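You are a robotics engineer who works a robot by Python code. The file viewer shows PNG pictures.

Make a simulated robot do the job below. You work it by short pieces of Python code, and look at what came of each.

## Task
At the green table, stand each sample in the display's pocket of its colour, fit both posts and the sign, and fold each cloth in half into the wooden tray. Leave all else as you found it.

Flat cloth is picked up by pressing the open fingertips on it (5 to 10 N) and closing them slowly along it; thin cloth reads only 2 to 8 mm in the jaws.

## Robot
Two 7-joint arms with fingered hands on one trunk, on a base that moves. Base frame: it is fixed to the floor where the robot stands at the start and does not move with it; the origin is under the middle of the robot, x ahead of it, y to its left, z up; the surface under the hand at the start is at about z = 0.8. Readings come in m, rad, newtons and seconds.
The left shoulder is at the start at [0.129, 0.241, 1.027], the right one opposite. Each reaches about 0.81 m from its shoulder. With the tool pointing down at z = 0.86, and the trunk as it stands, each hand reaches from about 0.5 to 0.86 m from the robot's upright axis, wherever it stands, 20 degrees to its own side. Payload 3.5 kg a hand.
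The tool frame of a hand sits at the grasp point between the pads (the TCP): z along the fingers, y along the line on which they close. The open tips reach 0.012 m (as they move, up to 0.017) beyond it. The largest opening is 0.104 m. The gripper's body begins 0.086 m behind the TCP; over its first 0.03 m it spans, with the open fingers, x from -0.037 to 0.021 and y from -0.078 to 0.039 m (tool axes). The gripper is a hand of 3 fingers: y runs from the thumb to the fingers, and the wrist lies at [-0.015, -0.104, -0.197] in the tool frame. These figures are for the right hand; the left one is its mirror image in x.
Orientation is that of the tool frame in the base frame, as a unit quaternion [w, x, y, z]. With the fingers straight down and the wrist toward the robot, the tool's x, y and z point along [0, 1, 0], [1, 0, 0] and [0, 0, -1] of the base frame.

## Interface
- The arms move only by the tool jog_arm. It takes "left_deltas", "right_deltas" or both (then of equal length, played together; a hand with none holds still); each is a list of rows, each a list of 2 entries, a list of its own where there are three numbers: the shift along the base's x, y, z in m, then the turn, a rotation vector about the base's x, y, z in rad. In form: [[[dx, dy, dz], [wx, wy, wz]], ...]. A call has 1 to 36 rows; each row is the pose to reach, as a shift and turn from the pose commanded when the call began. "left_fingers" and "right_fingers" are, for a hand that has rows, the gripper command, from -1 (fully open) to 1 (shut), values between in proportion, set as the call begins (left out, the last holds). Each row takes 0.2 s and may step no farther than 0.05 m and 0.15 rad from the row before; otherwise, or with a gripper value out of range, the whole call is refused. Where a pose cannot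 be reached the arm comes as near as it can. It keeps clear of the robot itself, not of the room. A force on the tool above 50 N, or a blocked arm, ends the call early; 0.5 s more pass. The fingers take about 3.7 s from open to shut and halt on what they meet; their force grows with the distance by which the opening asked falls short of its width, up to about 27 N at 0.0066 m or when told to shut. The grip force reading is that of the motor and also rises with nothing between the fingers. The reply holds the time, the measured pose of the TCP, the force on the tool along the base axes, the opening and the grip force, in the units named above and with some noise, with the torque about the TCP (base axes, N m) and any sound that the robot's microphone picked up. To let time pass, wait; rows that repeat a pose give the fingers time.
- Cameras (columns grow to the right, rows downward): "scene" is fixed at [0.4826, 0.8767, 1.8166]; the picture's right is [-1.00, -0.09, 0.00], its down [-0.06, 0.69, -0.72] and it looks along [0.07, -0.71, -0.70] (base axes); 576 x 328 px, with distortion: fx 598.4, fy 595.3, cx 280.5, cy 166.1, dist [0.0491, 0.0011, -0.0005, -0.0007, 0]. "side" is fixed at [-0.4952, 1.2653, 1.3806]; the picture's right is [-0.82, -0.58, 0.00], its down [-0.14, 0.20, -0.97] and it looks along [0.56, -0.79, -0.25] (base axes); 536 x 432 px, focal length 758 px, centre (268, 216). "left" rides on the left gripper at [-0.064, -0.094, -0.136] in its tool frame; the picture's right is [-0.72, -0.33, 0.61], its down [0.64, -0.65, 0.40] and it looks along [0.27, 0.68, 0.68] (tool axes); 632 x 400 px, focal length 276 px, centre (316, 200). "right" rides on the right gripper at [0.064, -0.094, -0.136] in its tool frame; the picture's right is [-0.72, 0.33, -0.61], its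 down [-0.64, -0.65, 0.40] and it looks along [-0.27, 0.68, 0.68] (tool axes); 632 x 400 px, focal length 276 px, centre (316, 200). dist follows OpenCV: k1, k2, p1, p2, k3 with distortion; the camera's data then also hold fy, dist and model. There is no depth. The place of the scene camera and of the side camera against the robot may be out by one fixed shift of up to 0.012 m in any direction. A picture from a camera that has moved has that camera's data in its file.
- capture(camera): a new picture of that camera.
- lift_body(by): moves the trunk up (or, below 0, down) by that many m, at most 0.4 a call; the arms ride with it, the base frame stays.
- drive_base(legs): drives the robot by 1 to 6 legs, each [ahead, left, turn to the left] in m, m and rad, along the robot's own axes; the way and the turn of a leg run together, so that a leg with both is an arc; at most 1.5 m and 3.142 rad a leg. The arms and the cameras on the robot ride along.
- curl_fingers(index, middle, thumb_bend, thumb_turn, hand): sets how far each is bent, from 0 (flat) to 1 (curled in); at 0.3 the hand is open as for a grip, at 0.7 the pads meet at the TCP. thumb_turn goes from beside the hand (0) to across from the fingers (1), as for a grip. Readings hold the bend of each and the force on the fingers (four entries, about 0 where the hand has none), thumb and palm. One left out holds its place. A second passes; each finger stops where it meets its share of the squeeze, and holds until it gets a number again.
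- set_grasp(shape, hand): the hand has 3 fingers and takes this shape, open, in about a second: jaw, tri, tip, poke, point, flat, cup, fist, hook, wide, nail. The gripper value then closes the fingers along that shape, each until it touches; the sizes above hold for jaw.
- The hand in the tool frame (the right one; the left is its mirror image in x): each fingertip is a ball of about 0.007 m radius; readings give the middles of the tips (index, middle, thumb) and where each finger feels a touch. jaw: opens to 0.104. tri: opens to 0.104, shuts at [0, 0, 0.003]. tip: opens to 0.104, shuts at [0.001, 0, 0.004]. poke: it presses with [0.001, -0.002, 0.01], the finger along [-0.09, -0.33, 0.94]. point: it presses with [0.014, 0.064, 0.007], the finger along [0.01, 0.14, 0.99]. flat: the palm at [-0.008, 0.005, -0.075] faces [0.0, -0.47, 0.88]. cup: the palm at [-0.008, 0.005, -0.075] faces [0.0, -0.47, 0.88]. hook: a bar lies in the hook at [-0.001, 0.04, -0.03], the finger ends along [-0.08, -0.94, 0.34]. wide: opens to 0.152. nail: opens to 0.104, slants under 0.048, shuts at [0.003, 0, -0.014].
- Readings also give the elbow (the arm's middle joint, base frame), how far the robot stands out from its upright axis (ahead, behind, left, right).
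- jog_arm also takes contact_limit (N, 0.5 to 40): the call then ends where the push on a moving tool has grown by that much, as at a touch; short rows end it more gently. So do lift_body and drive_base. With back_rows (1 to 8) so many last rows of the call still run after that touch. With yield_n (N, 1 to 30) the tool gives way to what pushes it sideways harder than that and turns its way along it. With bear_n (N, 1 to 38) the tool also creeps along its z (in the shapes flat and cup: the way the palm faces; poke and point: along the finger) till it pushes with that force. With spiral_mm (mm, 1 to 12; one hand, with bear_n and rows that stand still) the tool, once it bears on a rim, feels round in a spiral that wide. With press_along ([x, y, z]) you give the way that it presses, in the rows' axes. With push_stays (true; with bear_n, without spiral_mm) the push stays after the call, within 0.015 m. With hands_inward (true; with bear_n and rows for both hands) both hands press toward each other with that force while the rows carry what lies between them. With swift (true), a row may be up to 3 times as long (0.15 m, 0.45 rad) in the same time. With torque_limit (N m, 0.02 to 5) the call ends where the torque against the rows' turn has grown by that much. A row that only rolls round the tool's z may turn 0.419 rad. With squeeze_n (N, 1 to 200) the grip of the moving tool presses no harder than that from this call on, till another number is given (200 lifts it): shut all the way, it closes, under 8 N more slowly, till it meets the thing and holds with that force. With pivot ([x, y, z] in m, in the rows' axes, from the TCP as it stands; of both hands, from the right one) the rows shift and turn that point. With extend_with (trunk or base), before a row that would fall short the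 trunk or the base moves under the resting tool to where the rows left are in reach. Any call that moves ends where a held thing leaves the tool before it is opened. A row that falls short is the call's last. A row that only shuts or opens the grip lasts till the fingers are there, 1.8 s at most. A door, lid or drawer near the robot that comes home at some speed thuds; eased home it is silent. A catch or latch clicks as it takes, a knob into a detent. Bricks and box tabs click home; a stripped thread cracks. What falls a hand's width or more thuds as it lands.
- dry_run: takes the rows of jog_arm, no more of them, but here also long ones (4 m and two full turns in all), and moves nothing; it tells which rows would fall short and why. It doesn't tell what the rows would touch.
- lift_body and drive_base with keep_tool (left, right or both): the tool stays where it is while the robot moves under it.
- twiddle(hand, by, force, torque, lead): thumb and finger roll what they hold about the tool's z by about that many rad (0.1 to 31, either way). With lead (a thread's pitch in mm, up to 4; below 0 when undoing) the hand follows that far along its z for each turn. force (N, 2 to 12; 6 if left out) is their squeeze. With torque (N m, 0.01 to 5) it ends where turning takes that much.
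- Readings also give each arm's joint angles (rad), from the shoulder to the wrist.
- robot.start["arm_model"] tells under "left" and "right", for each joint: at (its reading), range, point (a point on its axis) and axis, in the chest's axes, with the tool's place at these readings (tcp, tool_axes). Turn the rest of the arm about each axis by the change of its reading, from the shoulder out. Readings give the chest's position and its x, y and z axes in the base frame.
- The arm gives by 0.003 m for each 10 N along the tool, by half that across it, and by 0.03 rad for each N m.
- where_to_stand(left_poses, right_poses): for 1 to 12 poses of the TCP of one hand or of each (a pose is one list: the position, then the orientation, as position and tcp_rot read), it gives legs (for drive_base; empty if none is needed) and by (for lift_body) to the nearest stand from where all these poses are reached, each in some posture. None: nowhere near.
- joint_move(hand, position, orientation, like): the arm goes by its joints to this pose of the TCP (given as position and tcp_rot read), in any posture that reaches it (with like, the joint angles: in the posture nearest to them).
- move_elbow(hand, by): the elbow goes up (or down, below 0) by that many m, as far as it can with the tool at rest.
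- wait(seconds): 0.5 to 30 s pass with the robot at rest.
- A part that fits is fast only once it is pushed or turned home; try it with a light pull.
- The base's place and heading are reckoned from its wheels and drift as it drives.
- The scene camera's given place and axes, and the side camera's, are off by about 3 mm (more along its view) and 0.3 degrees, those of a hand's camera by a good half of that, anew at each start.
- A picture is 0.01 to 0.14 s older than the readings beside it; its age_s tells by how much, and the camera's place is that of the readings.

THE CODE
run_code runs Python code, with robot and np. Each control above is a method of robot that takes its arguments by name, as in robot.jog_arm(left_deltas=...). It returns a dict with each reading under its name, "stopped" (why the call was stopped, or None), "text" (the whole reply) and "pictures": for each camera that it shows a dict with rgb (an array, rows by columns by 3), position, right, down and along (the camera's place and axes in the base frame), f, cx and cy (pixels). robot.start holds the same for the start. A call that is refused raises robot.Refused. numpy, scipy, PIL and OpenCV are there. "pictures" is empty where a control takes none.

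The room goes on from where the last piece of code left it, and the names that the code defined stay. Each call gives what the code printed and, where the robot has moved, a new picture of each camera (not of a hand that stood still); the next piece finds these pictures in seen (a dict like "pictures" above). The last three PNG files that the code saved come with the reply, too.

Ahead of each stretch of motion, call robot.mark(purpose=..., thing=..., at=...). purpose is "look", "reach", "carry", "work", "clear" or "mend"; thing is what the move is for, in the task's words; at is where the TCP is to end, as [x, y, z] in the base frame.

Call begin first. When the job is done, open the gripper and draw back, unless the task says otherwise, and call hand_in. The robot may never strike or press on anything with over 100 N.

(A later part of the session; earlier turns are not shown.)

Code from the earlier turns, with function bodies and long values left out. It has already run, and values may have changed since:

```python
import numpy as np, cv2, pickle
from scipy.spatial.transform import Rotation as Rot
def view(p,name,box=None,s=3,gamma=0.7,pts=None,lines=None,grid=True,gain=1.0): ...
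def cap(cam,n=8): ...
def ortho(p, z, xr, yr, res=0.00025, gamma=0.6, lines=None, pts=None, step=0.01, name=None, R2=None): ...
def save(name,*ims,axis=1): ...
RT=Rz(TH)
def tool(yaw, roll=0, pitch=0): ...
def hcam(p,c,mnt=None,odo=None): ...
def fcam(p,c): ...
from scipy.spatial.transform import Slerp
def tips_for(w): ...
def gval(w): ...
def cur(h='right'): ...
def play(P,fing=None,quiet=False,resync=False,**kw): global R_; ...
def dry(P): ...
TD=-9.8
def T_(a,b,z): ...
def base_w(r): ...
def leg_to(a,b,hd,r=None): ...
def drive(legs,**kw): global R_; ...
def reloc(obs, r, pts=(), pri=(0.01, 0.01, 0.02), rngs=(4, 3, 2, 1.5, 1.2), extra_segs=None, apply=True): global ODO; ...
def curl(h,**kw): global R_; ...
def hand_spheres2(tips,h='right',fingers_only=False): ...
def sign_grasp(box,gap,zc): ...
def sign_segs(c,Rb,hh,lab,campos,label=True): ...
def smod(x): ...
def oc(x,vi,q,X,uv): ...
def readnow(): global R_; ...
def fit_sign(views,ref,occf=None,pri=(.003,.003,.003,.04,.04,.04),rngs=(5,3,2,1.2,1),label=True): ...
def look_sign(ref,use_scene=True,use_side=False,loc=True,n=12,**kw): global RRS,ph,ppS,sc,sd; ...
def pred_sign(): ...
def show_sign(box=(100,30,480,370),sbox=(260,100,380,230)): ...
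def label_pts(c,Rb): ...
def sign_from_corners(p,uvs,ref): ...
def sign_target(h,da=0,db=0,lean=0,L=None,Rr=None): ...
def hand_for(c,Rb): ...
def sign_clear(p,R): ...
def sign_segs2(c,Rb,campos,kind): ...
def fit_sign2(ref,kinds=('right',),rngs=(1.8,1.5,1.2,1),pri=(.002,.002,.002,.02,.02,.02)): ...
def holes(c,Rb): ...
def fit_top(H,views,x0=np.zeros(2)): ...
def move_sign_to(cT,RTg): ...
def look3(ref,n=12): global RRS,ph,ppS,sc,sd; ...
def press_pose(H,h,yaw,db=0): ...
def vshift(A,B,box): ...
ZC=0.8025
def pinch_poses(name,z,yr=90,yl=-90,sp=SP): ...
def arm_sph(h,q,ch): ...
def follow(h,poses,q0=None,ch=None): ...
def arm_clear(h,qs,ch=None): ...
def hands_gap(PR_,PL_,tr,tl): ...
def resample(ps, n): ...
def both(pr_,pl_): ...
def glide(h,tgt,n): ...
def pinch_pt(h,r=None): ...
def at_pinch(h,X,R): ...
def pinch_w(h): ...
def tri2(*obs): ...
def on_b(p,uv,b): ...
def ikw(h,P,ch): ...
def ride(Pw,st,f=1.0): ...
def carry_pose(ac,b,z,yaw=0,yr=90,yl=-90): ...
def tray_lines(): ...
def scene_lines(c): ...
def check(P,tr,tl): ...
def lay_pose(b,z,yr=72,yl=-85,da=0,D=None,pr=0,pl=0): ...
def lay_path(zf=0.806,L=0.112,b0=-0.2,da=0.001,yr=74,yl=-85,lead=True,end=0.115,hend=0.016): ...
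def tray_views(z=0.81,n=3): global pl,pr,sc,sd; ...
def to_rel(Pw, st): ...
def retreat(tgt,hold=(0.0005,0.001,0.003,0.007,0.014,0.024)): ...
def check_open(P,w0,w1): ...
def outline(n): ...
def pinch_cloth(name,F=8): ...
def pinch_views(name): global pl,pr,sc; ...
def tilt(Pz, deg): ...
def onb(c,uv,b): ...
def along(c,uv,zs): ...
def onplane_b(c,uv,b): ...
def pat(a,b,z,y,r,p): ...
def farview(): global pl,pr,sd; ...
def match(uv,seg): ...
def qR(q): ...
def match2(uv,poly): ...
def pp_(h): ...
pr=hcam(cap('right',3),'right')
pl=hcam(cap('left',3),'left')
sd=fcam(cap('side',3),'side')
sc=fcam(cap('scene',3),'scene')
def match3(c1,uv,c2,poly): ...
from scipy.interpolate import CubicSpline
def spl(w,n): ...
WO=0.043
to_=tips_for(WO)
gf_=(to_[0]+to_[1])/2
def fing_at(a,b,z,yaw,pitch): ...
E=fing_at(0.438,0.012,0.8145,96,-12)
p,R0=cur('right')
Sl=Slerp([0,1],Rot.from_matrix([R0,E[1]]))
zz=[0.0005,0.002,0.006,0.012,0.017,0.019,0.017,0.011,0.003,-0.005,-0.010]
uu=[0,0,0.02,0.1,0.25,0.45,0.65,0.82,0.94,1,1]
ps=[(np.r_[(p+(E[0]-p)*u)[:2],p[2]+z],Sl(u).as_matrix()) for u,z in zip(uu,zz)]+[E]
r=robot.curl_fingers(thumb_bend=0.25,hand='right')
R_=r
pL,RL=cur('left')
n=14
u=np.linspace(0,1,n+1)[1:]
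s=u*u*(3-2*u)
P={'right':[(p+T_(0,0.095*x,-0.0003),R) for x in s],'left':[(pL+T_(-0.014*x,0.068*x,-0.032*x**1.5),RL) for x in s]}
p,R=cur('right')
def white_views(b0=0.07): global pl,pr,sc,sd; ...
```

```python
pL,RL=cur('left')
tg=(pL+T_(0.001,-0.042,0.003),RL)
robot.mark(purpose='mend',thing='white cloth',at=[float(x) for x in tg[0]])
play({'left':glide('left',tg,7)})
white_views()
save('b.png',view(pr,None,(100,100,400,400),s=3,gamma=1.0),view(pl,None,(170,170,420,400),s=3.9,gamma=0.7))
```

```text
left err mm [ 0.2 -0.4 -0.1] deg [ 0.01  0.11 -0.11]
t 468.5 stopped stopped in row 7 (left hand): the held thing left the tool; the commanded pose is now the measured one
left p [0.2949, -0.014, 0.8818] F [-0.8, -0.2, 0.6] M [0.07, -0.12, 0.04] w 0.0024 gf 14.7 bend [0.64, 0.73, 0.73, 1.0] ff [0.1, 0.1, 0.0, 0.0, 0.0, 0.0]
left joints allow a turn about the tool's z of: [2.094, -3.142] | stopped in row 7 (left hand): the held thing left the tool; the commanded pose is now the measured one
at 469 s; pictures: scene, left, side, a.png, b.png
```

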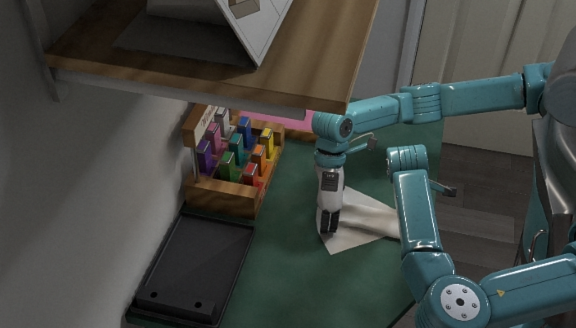

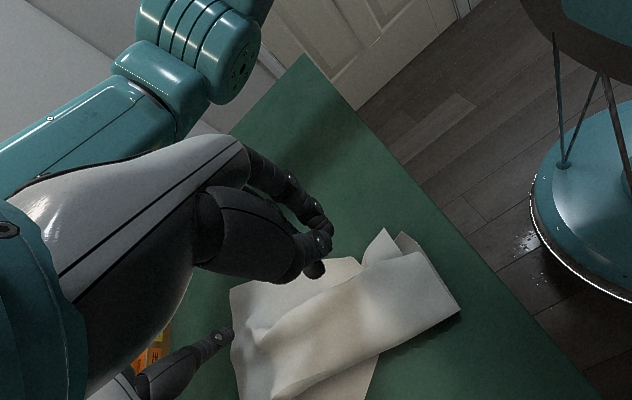

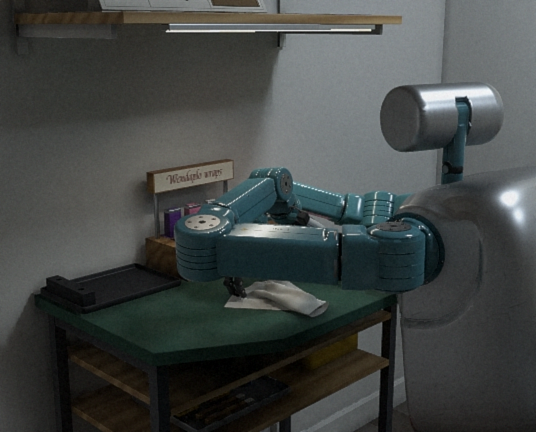

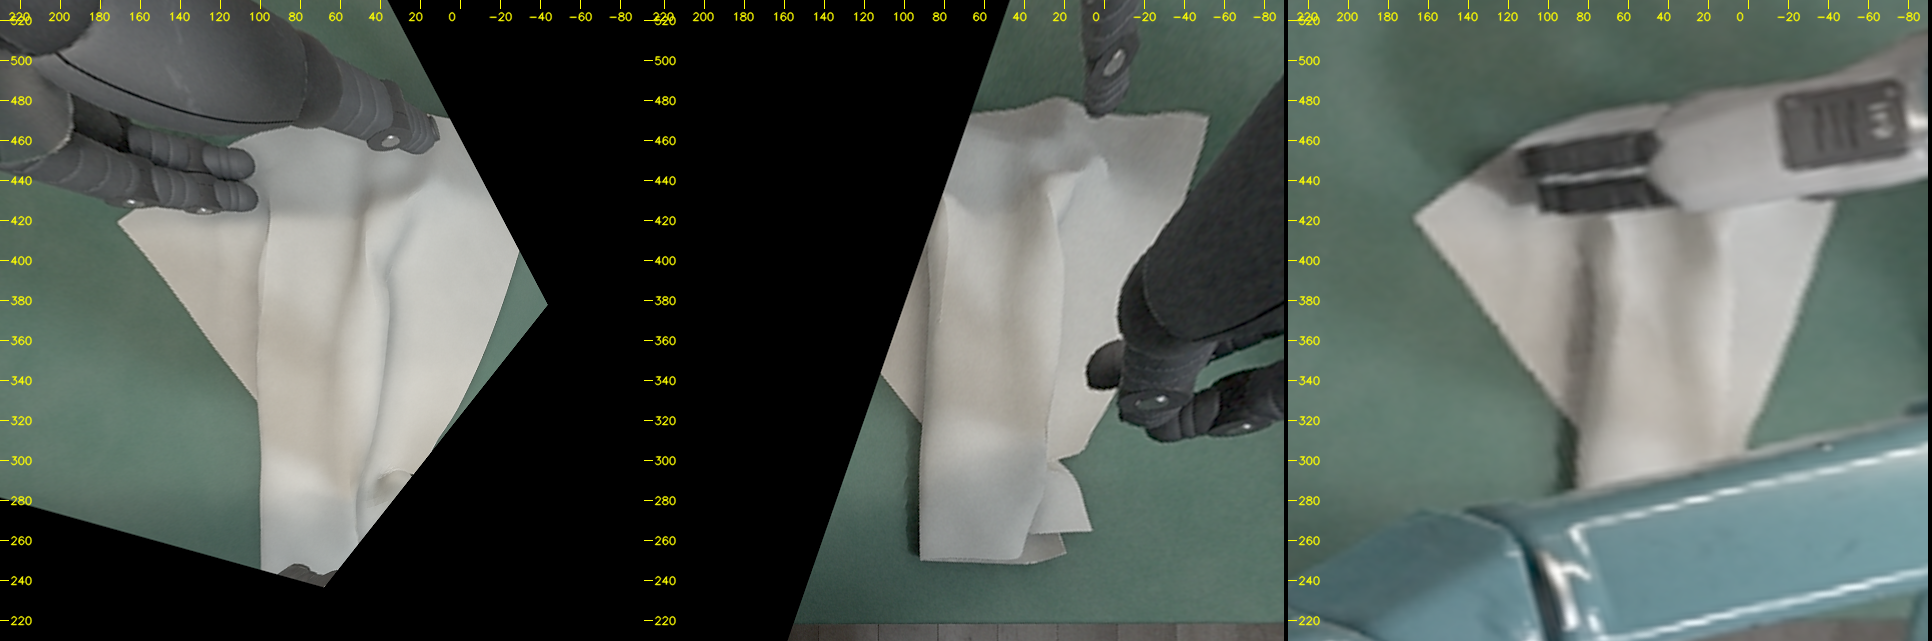

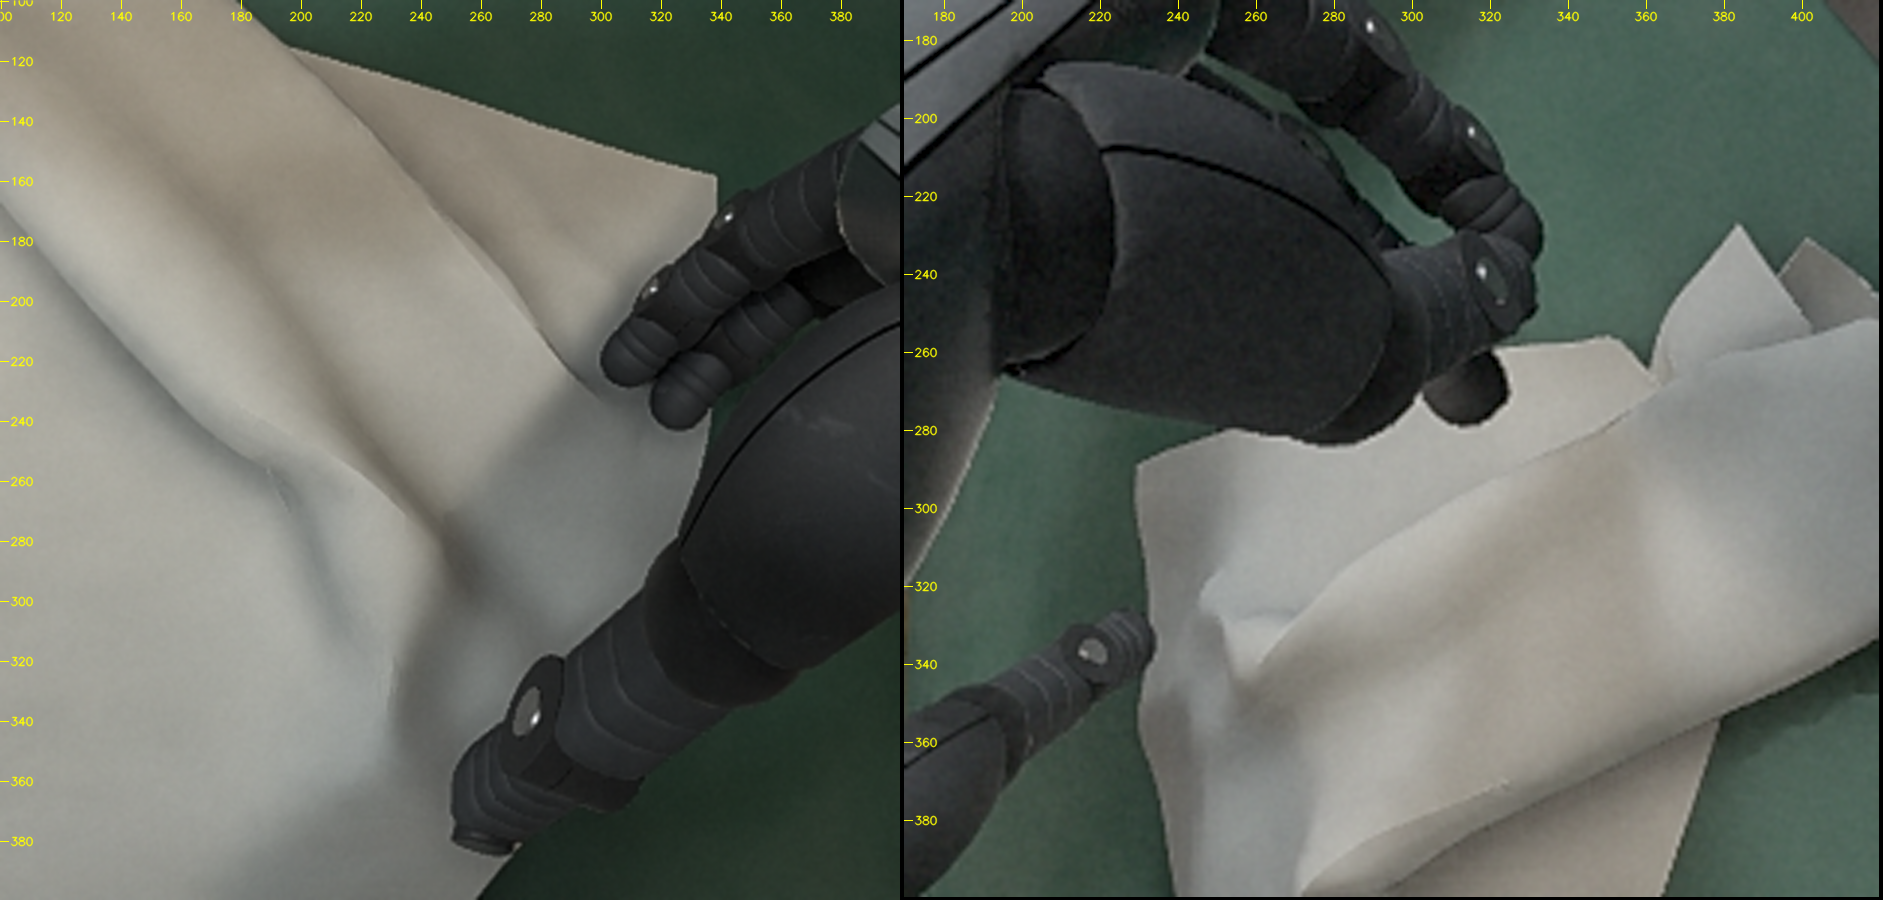

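```python
WS=0.072
ts_=tips_for(WS); TS={'right':ts_,'left':ts_*[-1,1,1]}
def idx_at(h,a,b,z,yaw,roll,pitch):
    R=tool(TD+yaw,roll,pitch); return (T_(a,b,z)-R@TS[h][0],R)
ER=idx_at('right',0.362,0.000,0.815,88,9,-6); EL=idx_at('left',0.350,0.103,0.815,-88,-9,-6)
for h,E in(('right',ER),('left',EL)): print(h,((E[0]+TS[h]@E[1].T)@RT).round(4).tolist())
pR,RR=cur('right'); pL,RL=cur('left')
def path(h,E,pts,n):
    p,R=cur(h); w=np.array([p@RT]+pts+[E[0]@RT]); u=np.linspace(0,1,len(w)); x=np.linspace(0,1,n+1)[1:]
    Sl=Slerp([0,1],Rot.from_matrix([R,E[1]])); q=CubicSpline(u,w,bc_type=((1,np.zeros(3)),(1,np.zeros(3))))(x)
    return [(T_(*qq),Sl(t*t*(3-2*t)).as_matrix()) for qq,t in zip(q,x)]
print((pR@RT).round(3),(ER[0]@RT).round(3),(pL@RT).round(3),(EL[0]@RT).round(3))
eR=ER[0]@RT; eL=EL[0]@RT; r0=pR@RT; l0=pL@RT
P={'right':path('right',ER,[r0+[0,-0.006,0.03],[0.435,0.01,0.865],[0.405,-0.04,0.862],eR+[0.003,0,0.022]],16),
   'left':path('left',EL,[l0+[0,0.025,0],[0.292,0.11,0.876],[0.325,0.146,0.862],eL+[-0.002,0,0.022]],16)}
check(P,ts_,ts_)
print([round(hands_gap(a,b,ts_,ts_*[-1,1,1]),3) for a,b in zip(P['right'],P['left'])])
```

```text
right [[0.362, -0.0, 0.815], [0.3789, -0.0007, 0.8167], [0.3635, -0.0861, 0.8249]]
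left [[0.35, 0.103, 0.815], [0.3669, 0.1037, 0.8167], [0.3515, 0.1891, 0.8249]]
[0.439 0.079 0.817] [ 0.365 -0.042  0.824] [0.29  0.046 0.882] [0.353 0.145 0.824]
16 right ((114.5, 'trayF', 'thumb2'), 8) left ((231.7, 'blockL', 'middle0'), 13) gap 0.046
right 0.0001 [ 1.34  0.55 -0.89  1.99  1.25 -1.52 -0.28] (42, 'table', 15)
left 0.0 [ 1.77  0.78 -1.42  1.91  1.68 -1.12 -0.59] (133, 'table', 15)
every row is in reach
[np.float64(0.046), np.float64(0.051), np.float64(0.062), np.float64(0.079), np.float64(0.094), np.float64(0.093), np.float64(0.088), np.float64(0.084), np.float64(0.081), np.float64(0.078), np.float64(0.069), np.float64(0.059), np.float64(0.053), np.float64(0.052), np.float64(0.052), np.float64(0.053)]
at 469 s; pictures: scene, side
```

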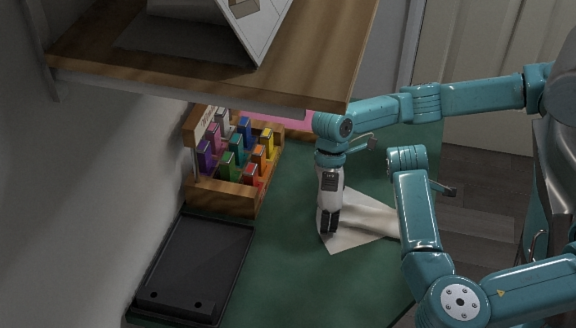

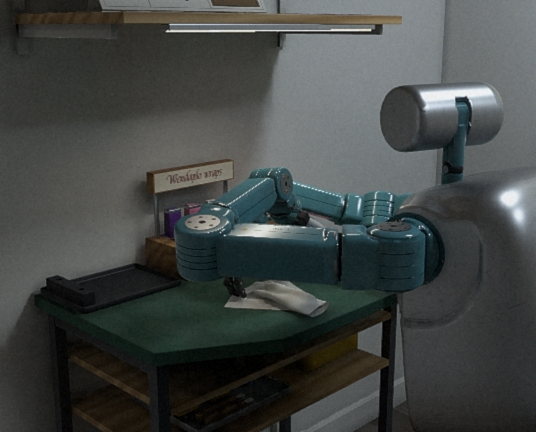

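```python
robot.mark(purpose='mend',thing='white cloth',at=[float(x) for x in ER[0]])
play(P,{'right':gval(WS),'left':gval(WS)},resync=True)
play({h:[cur(h)]*6 for h in('right','left')},bear_n=5,press_along=[0,0,-1])
for h in('right','left'):
    p,R=cur(h); print(h,((p+np.array(R_[h+'_fingertips'])@R.T)@RT).round(4).tolist())
white_views(0.06)
```

```text
right err mm [-0.2 -0.5 -0.3] deg [-0.08  0.17 -0.19]
left err mm [0.4 0.5 0.1] deg [ 0.05 -0.03 -0.04]
t 472.2 stopped None
right p [0.3536, -0.1142, 0.824] F [0.4, -0.7, -0.3] M [0.12, 0.01, 0.03] w 0.0717 gf 0.0 bend [0.42, 0.42, 0.43, 0.99] ff [0.0, 0.0, 0.0, 0.1, 0.1, 0.0]
left p [0.3748, 0.0741, 0.8244] F [-0.4, -0.3, 0.6] M [0.05, -0.07, 0.05] w 0.0711 gf 0.1 bend [0.42, 0.42, 0.43, 0.99] ff [0.1, 0.0, 0.0, 0.1, 0.0, 0.0]
left joints allow a turn about the tool's z of: [2.793, -2.967] | right joints allow a turn about the tool's z of: [2.793, -2.967]
right err mm [-0.1  1.2 -6.8] deg [ 0.55 -0.18  0.05]
left err mm [-0.4 -0.9 -6.2] deg [-0.23  0.02 -0.01]
t 474.0 stopped None
right p [0.3535, -0.113, 0.8172] F [0.2, 0.1, 3.8] M [0.01, 0.0, -0.02] w 0.0714 gf 0.0 bend [0.42, 0.42, 0.43, 0.99] ff [0.2, 0.1, 0.0, 0.1, 0.0, 0.1]
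left p [0.3744, 0.0732, 0.8182] F [-0.1, 0.1, 4.6] M [-0.13, 0.02, 0.03] w 0.0705 gf 0.1 bend [0.43, 0.42, 0.43, 0.99] ff [0.0, 0.0, 0.1, 0.0, 0.0, 0.1]
left joints allow a turn about the tool's z of: [2.793, -2.967] | right joints allow a turn about the tool's z of: [1.396, -2.967]
right [[0.3617, 0.0008, 0.8084], [0.3782, 0.0006, 0.8106], [0.3628, -0.0865, 0.8187]]
left [[0.3501, 0.1029, 0.8095], [0.3667, 0.1027, 0.8125], [0.3516, 0.1895, 0.8196]]
at 474 s; pictures: scene, right, left, side, a.png, b.png
```

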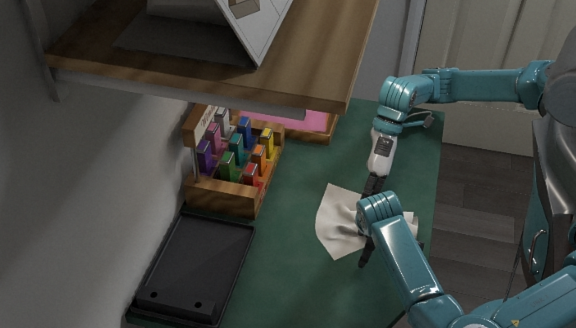

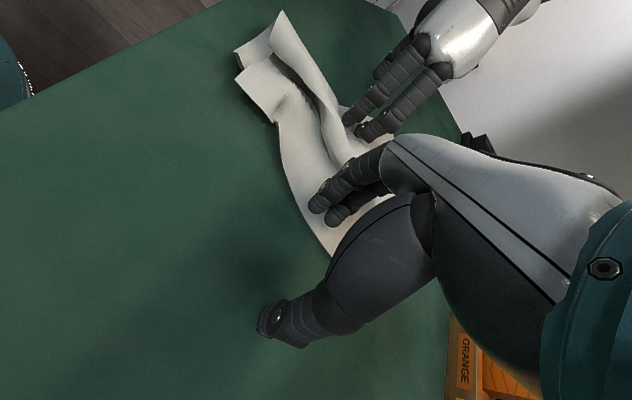

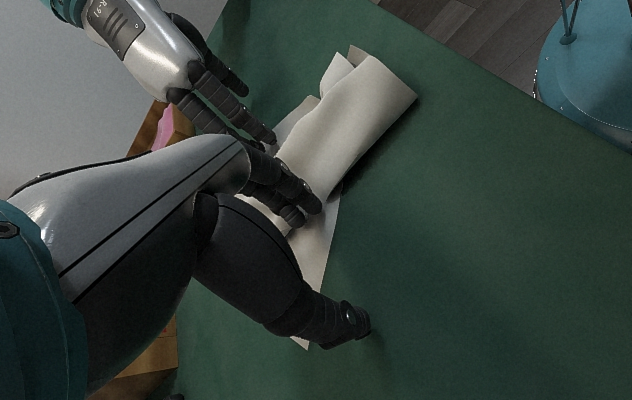

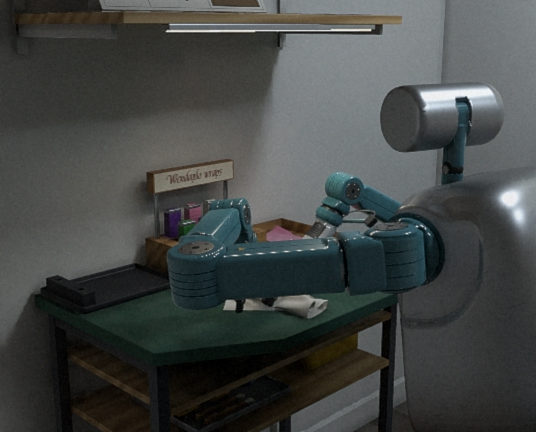

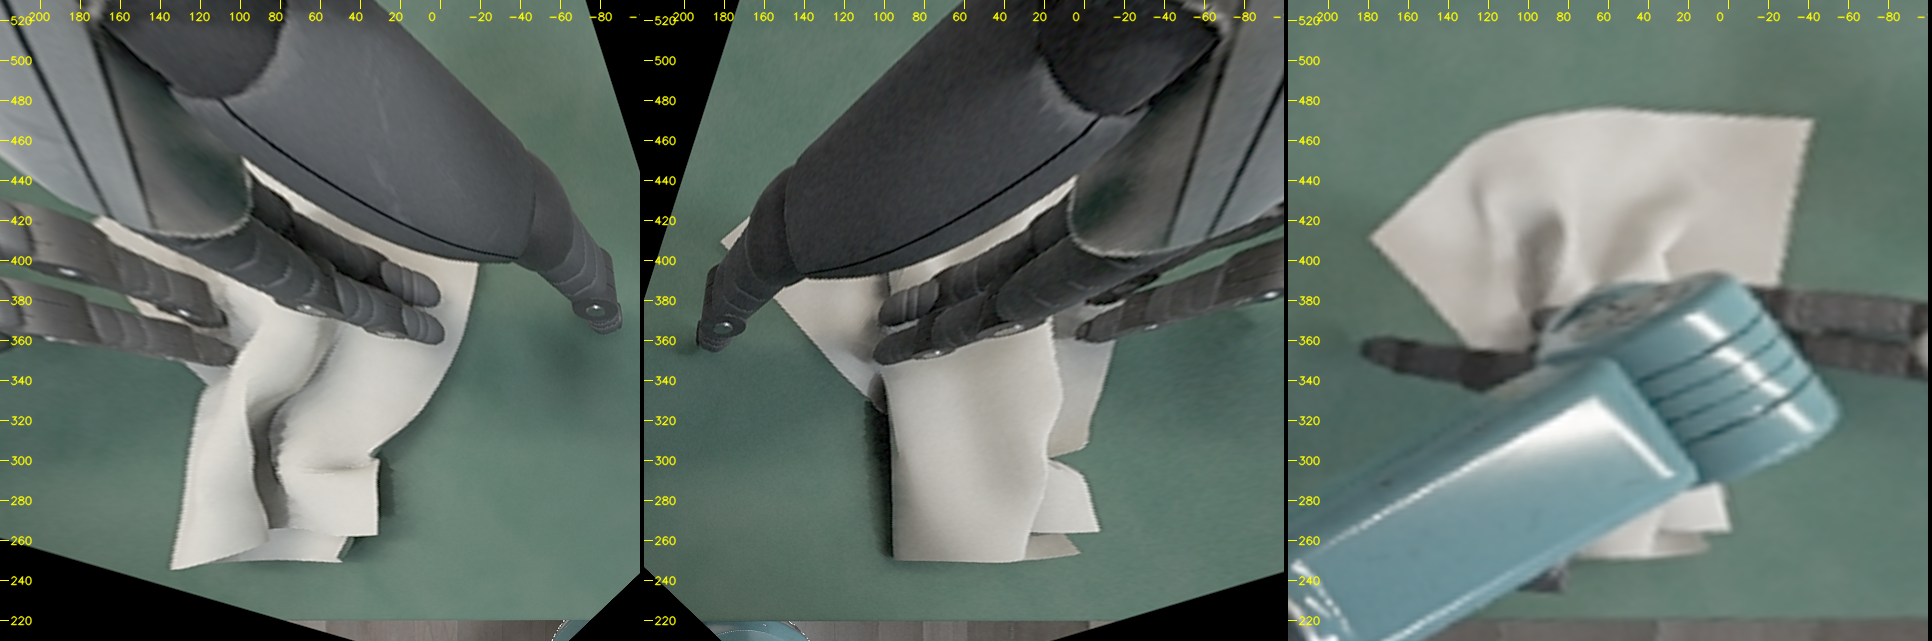

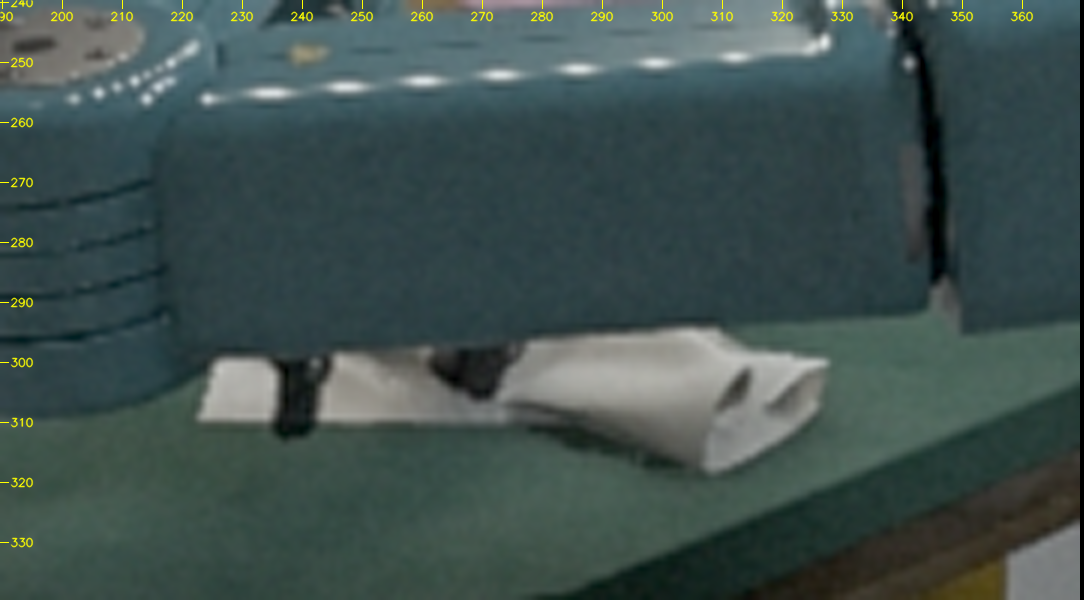

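```python
pR,RR=cur('right'); pL,RL=cur('left')
n=14; u=np.linspace(0,1,n+1)[1:]; s=u*u*(3-2*u)
P={'right':[(pR+T_(-0.003*x,-0.046*x,0),RR) for x in s],'left':[(pL+T_(0.036*x**1.5,0.068*x,0),RL) for x in s]}
print(dry(P))
robot.mark(purpose='mend',thing='white cloth',at=[float(x) for x in P['right'][-1][0]])
play(P,bear_n=5,press_along=[0,0,-1])
for h in('right','left'):
    p,R=cur(h); print(h,((p+np.array(R_[h+'_fingertips'])@R.T)@RT).round(4).tolist())
white_views(0.06)
```

```text
every row is in reach
right err mm [-0.1  0.3  0. ] deg [ 0.09 -0.12  0.13]
left err mm [-1.2 -0.2 -0.5] deg [-0.22  0.13 -0.01]
t 477.3 stopped None
right p [0.3425, -0.1575, 0.8172] F [0.9, 2.3, 4.7] M [0.12, 0.15, 0.03] w 0.0714 gf 0.1 bend [0.44, 0.42, 0.43, 0.99] ff [4.0, 0.1, 0.0, 0.1, 0.0, 0.0]
left p [0.4204, 0.1338, 0.8177] F [-2.8, -1.5, 4.4] M [-0.2, -0.04, -0.02] w 0.0714 gf 0.0 bend [0.43, 0.42, 0.43, 0.99] ff [1.5, 0.0, 0.0, 0.0, 0.1, 0.0]
left joints allow a turn about the tool's z of: [2.443, -3.316] | right joints allow a turn about the tool's z of: [1.396, -2.967]
right [[0.3579, -0.0466, 0.8089], [0.375, -0.0451, 0.8107], [0.3598, -0.1322, 0.8186]]
left [[0.3842, 0.171, 0.8091], [0.4016, 0.1703, 0.8122], [0.3865, 0.2571, 0.8189]]
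at 477 s; pictures: scene, right, left, side, a.png, b.png
```

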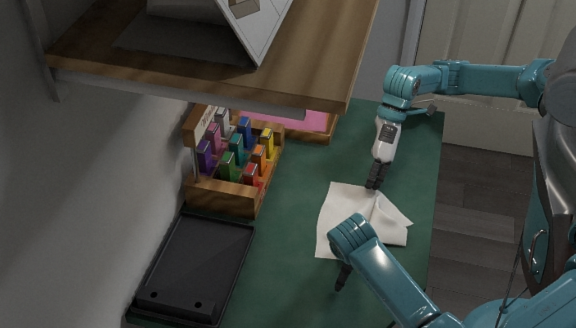

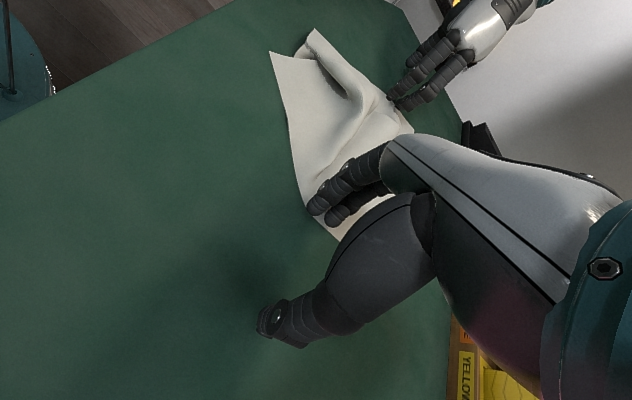

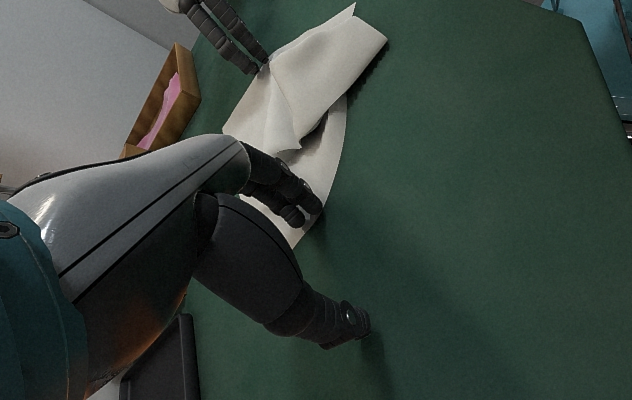

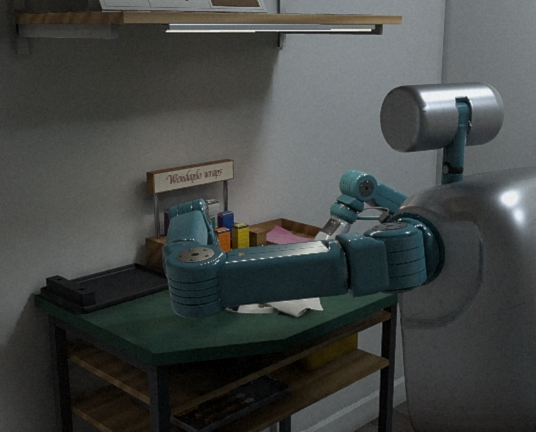

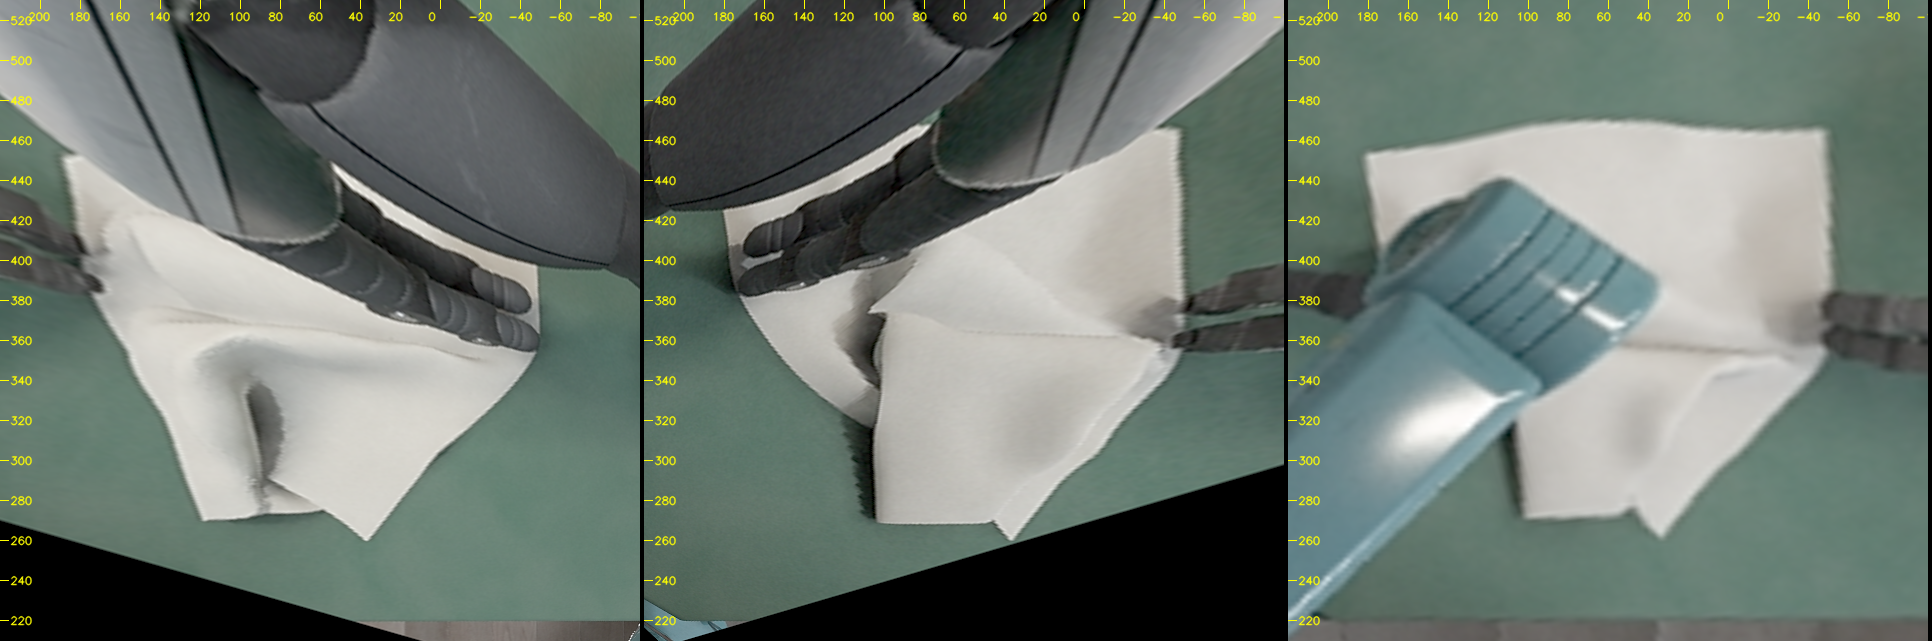

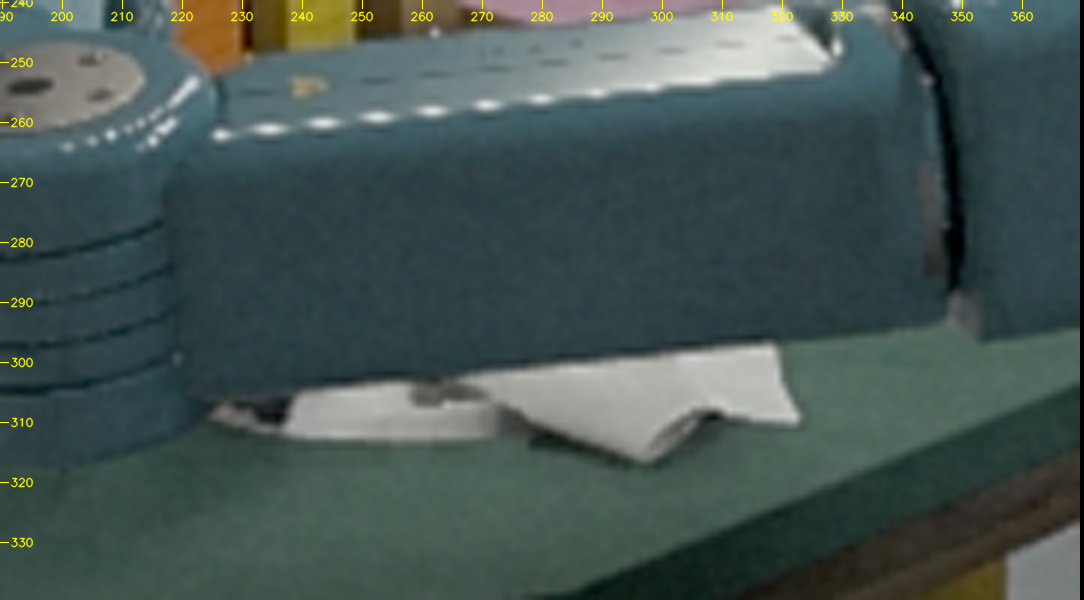

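```python
save('a.png',ortho(sc,ZC,(0.12,0.56),(-0.15,0.40),res=0.0007,R2=RT,step=0.02),ortho(pl,ZC,(0.12,0.56),(-0.15,0.40),res=0.0007,R2=RT,step=0.02))
save('b.png',view(pl,None,(200,0,420,260),s=3.6,gamma=0.8),view(pr,None,(240,10,440,260),s=3.7,gamma=0.9))
def pair_at(h,a,b,z,yaw,roll=0,pitch=-6):
    R=tool(TD+yaw,roll,pitch); return (T_(a,b,z)-R@((TS[h][0]+TS[h][1])/2),R)
for yr,yl in((88,-88),(75,-75)):
    A0={'right':pair_at('right',0.435,-0.028,0.815,yr),'left':pair_at('left',0.426,0.156,0.815,yl)}
    A1={'right':pair_at('right',0.245,-0.028,0.809,yr),'left':pair_at('left',0.245,0.156,0.809,yl)}
    P={h:glide(h,A0[h],6)+[(A0[h][0]+(A1[h][0]-A0[h][0])*x,A0[h][1]) for x in np.linspace(0,1,15)[1:]] for h in A0}
    check(P,ts_,ts_)
```

```text
20 right ((74.0, 'trayF', 'thumb2'), 5) left ((160.2, 'blockL', 'middle0'), 5) gap 0.133
right 0.0 [ 1.22  0.69 -0.85  2.38  1.37 -1.55  0.02] (30, 'table', 19)
left 0.0001 [ 1.71  1.09 -1.38  2.23  1.81 -1.18 -0.55] (126, 'table', 19)
every row is in reach
20 right ((91.3, 'trayF', 'thumb1'), 5) left ((157.3, 'blockL', 'middle0'), 5) gap 0.139
right 0.0145 [ 1.23  0.67 -0.88  2.41  1.26 -1.59  0.27] (28, 'table', 17)
left 0.0 [ 1.72  1.15 -1.4   2.35  1.67 -1.11 -0.25] (126, 'table', 0)
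every row is in reach
at 477 s; pictures: scene, side, a.png, b.png
```

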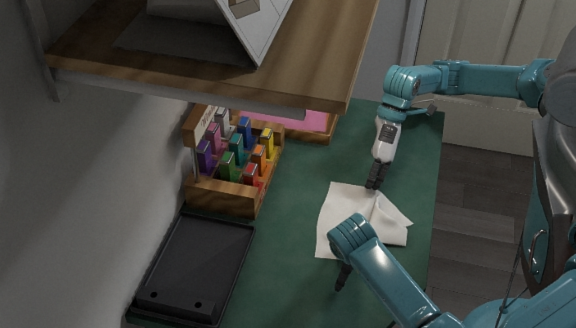

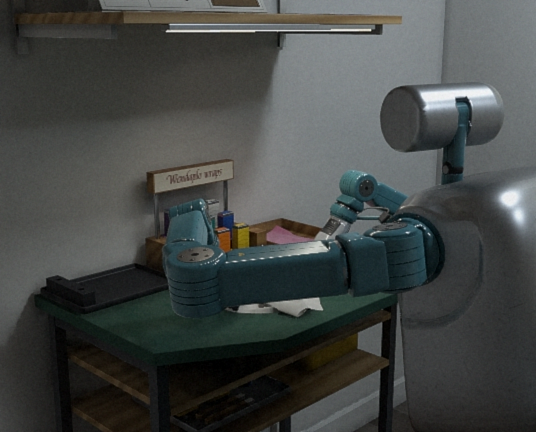

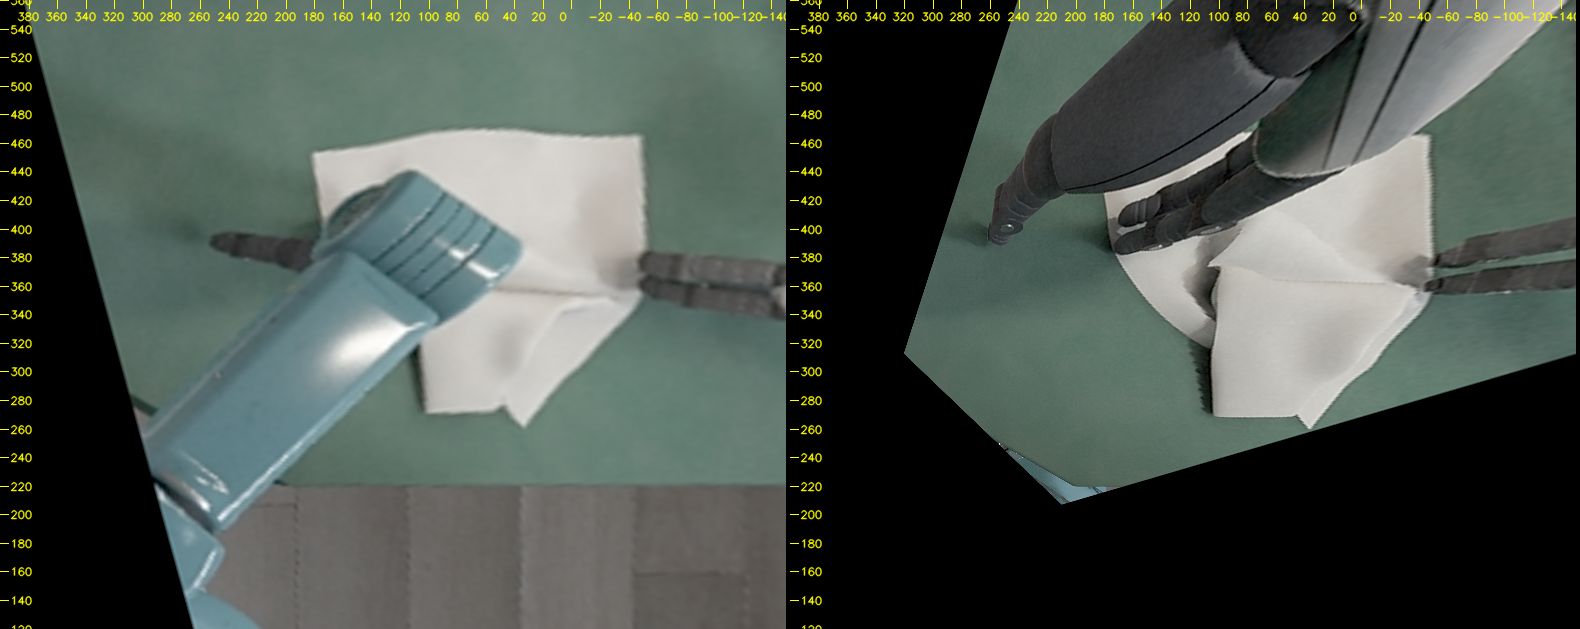

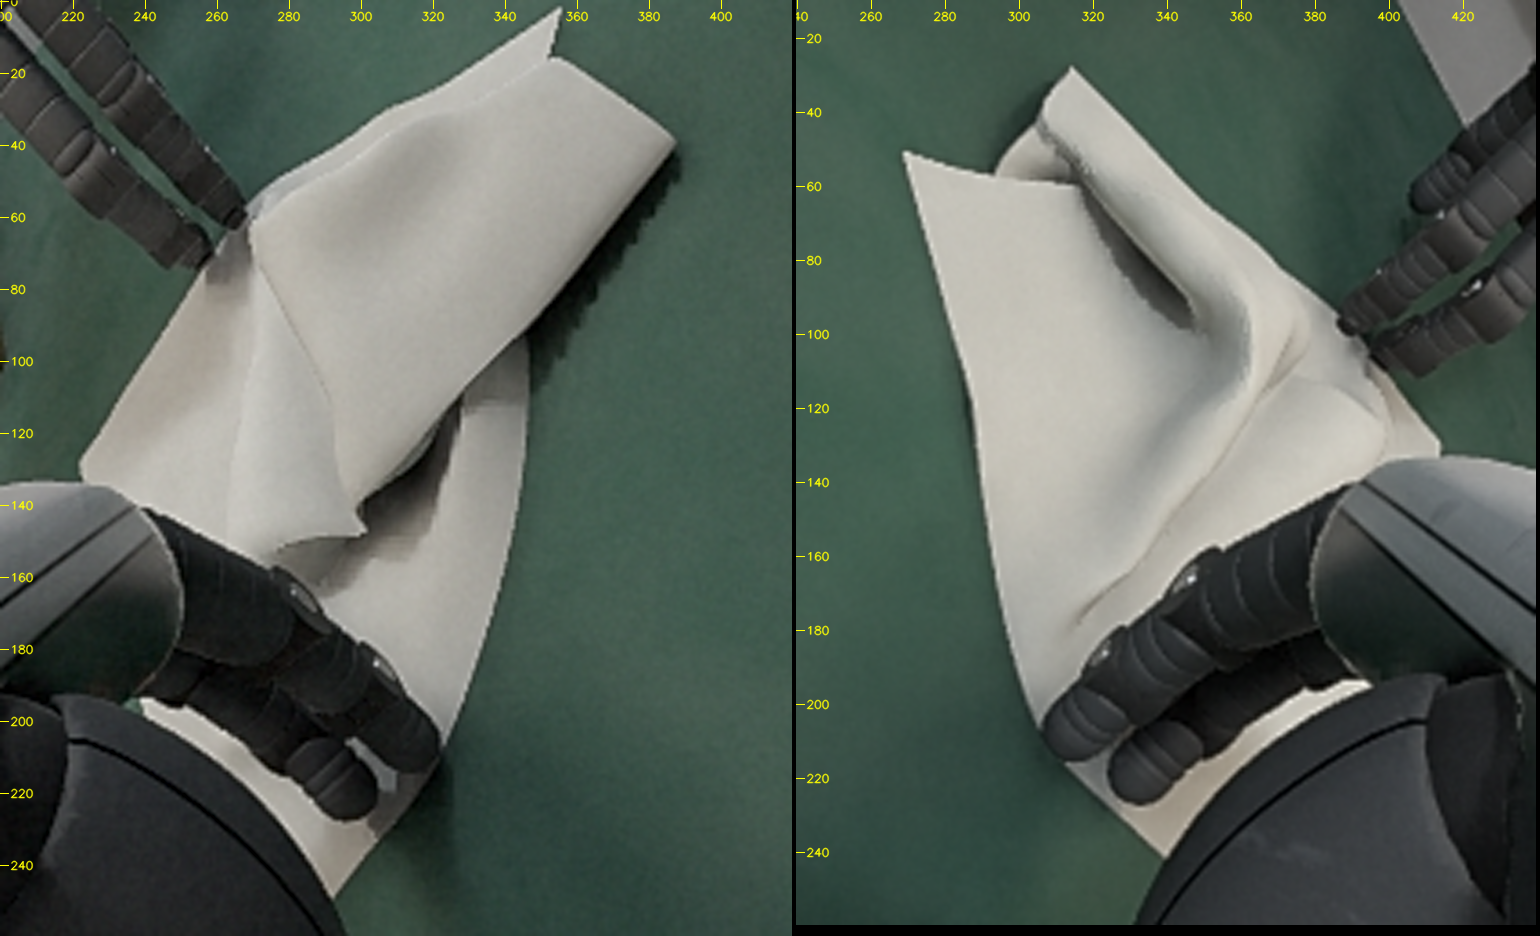

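```python
A0={'right':pair_at('right',0.400,-0.032,0.8135,88),'left':pair_at('left',0.398,0.157,0.8135,-88)}
P={}
for h in A0:
    p,R=cur(h); g=glide(h,A0[h],6); up=[0.007,0.013,0.015,0.012,0.006,0]
    P[h]=[(p+[0,0,0.004],R)]+[(q+[0,0,z],Rq) for (q,Rq),z in zip(g,up)]
robot.mark(purpose='mend',thing='white cloth',at=[float(x) for x in A0['right'][0]])
play(P,resync=True)
play({h:[cur(h)]*6 for h in A0},bear_n=5,press_along=[0,0,-1])
for h in('right','left'):
    p,R=cur(h); print(h,((p+np.array(R_[h+'_fingertips'])@R.T)@RT).round(4).tolist())
n=14; u=np.linspace(0,1,n+1)[1:]; s=u*u*(3-2*u)
P={h:[(cur(h)[0]+T_(-0.10*x,0,0),cur(h)[1]) for x in s] for h in A0}
assert not R_['stopped']
robot.mark(purpose='mend',thing='white cloth',at=[float(x) for x in P['right'][-1][0]])
play(P,bear_n=5,press_along=[0,0,-1])
def edge_views():
    global pr,pl,sc,sd
    pr=hcam(cap('right',2),'right'); pl=hcam(cap('left',2),'left'); sc=fcam(cap('scene',2),'scene'); sd=fcam(cap('side',2),'side')
    save('a.png',*[ortho(c,ZC,(0.16,0.48),(-0.10,0.22),res=0.0005,R2=RT,step=0.02) for c in(pr,pl,sc)])
    save('b.png',view(sd,None,(230,270,390,400),s=6,gamma=0.6))
edge_views()
```

```text
right err mm [ 0.8 -1.1 -2.8] deg [-0.71 -0.2   0.09]
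left err mm [ 1.1  0.8 -2.6] deg [ 0.41 -0.31  0.1 ]
t 479.1 stopped None
right p [0.3796, -0.1513, 0.8197] F [0.6, 0.1, 0.6] M [-0.08, 0.07, 0.04] w 0.0708 gf 0.0 bend [0.42, 0.42, 0.43, 0.99] ff [0.0, 0.0, 0.0, 0.1, 0.0, 0.1]
left p [0.425, 0.1202, 0.8199] F [-0.2, 0.2, 0.3] M [-0.04, -0.03, 0.04] w 0.0711 gf 0.1 bend [0.42, 0.42, 0.43, 0.99] ff [0.1, 0.1, 0.0, 0.1, 0.0, 0.1]
left joints allow a turn about the tool's z of: [2.094, -3.665] | right joints allow a turn about the tool's z of: [3.316, -2.443]
right err mm [ 0.2  0.5 -3. ] deg [ 0.48  0.17 -0.13]
left err mm [ 0.3 -0.8 -2.8] deg [-0.47 -0.2   0.1 ]
t 480.4 stopped None
right p [0.3798, -0.1508, 0.8167] F [0.6, -0.4, 4.6] M [0.22, -0.06, 0.04] w 0.0702 gf 0.1 bend [0.42, 0.43, 0.43, 0.99] ff [0.0, 0.0, 0.0, 0.0, 0.0, 0.0]
left p [0.4253, 0.1194, 0.8171] F [-0.4, -0.4, 6.4] M [-0.11, -0.2, 0.08] w 0.0705 gf 0.1 bend [0.42, 0.43, 0.43, 0.99] ff [0.0, 0.1, 0.1, 0.0, 0.0, 0.1]
left joints allow a turn about the tool's z of: [2.094, -3.665] | right joints allow a turn about the tool's z of: [3.491, -2.443]
right [[0.3923, -0.0314, 0.8081], [0.4093, -0.033, 0.8083], [0.3956, -0.1192, 0.8187]]
left [[0.3904, 0.1569, 0.8089], [0.4083, 0.1573, 0.8084], [0.3939, 0.2438, 0.8187]]
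right err mm [ 1.6 -0.   0.4] deg [ 0.2  -0.28 -0.44]
left err mm [ 1.7 -0.2 -0.1] deg [-0.13 -0.12  0.23]
t 483.7 stopped None
right p [0.2829, -0.1336, 0.8171] F [4.7, -1.3, 6.7] M [0.27, -0.1, -0.13] w 0.0711 gf 0.1 bend [0.43, 0.42, 0.43, 0.99] ff [0.0, 0.1, 0.1, 0.0, 0.0, 0.0]
left p [0.3285, 0.1364, 0.817] F [3.1, -1.0, 4.9] M [-0.2, -0.08, 0.13] w 0.0708 gf 0.0 bend [0.42, 0.42, 0.43, 0.99] ff [0.0, 0.0, 0.1, 0.0, 0.1, 0.0]
left joints allow a turn about the tool's z of: [2.793, -2.967] | right joints allow a turn about the tool's z of: [2.618, -3.142]
at 484 s; pictures: scene, right, left, side, a.png, b.png
```

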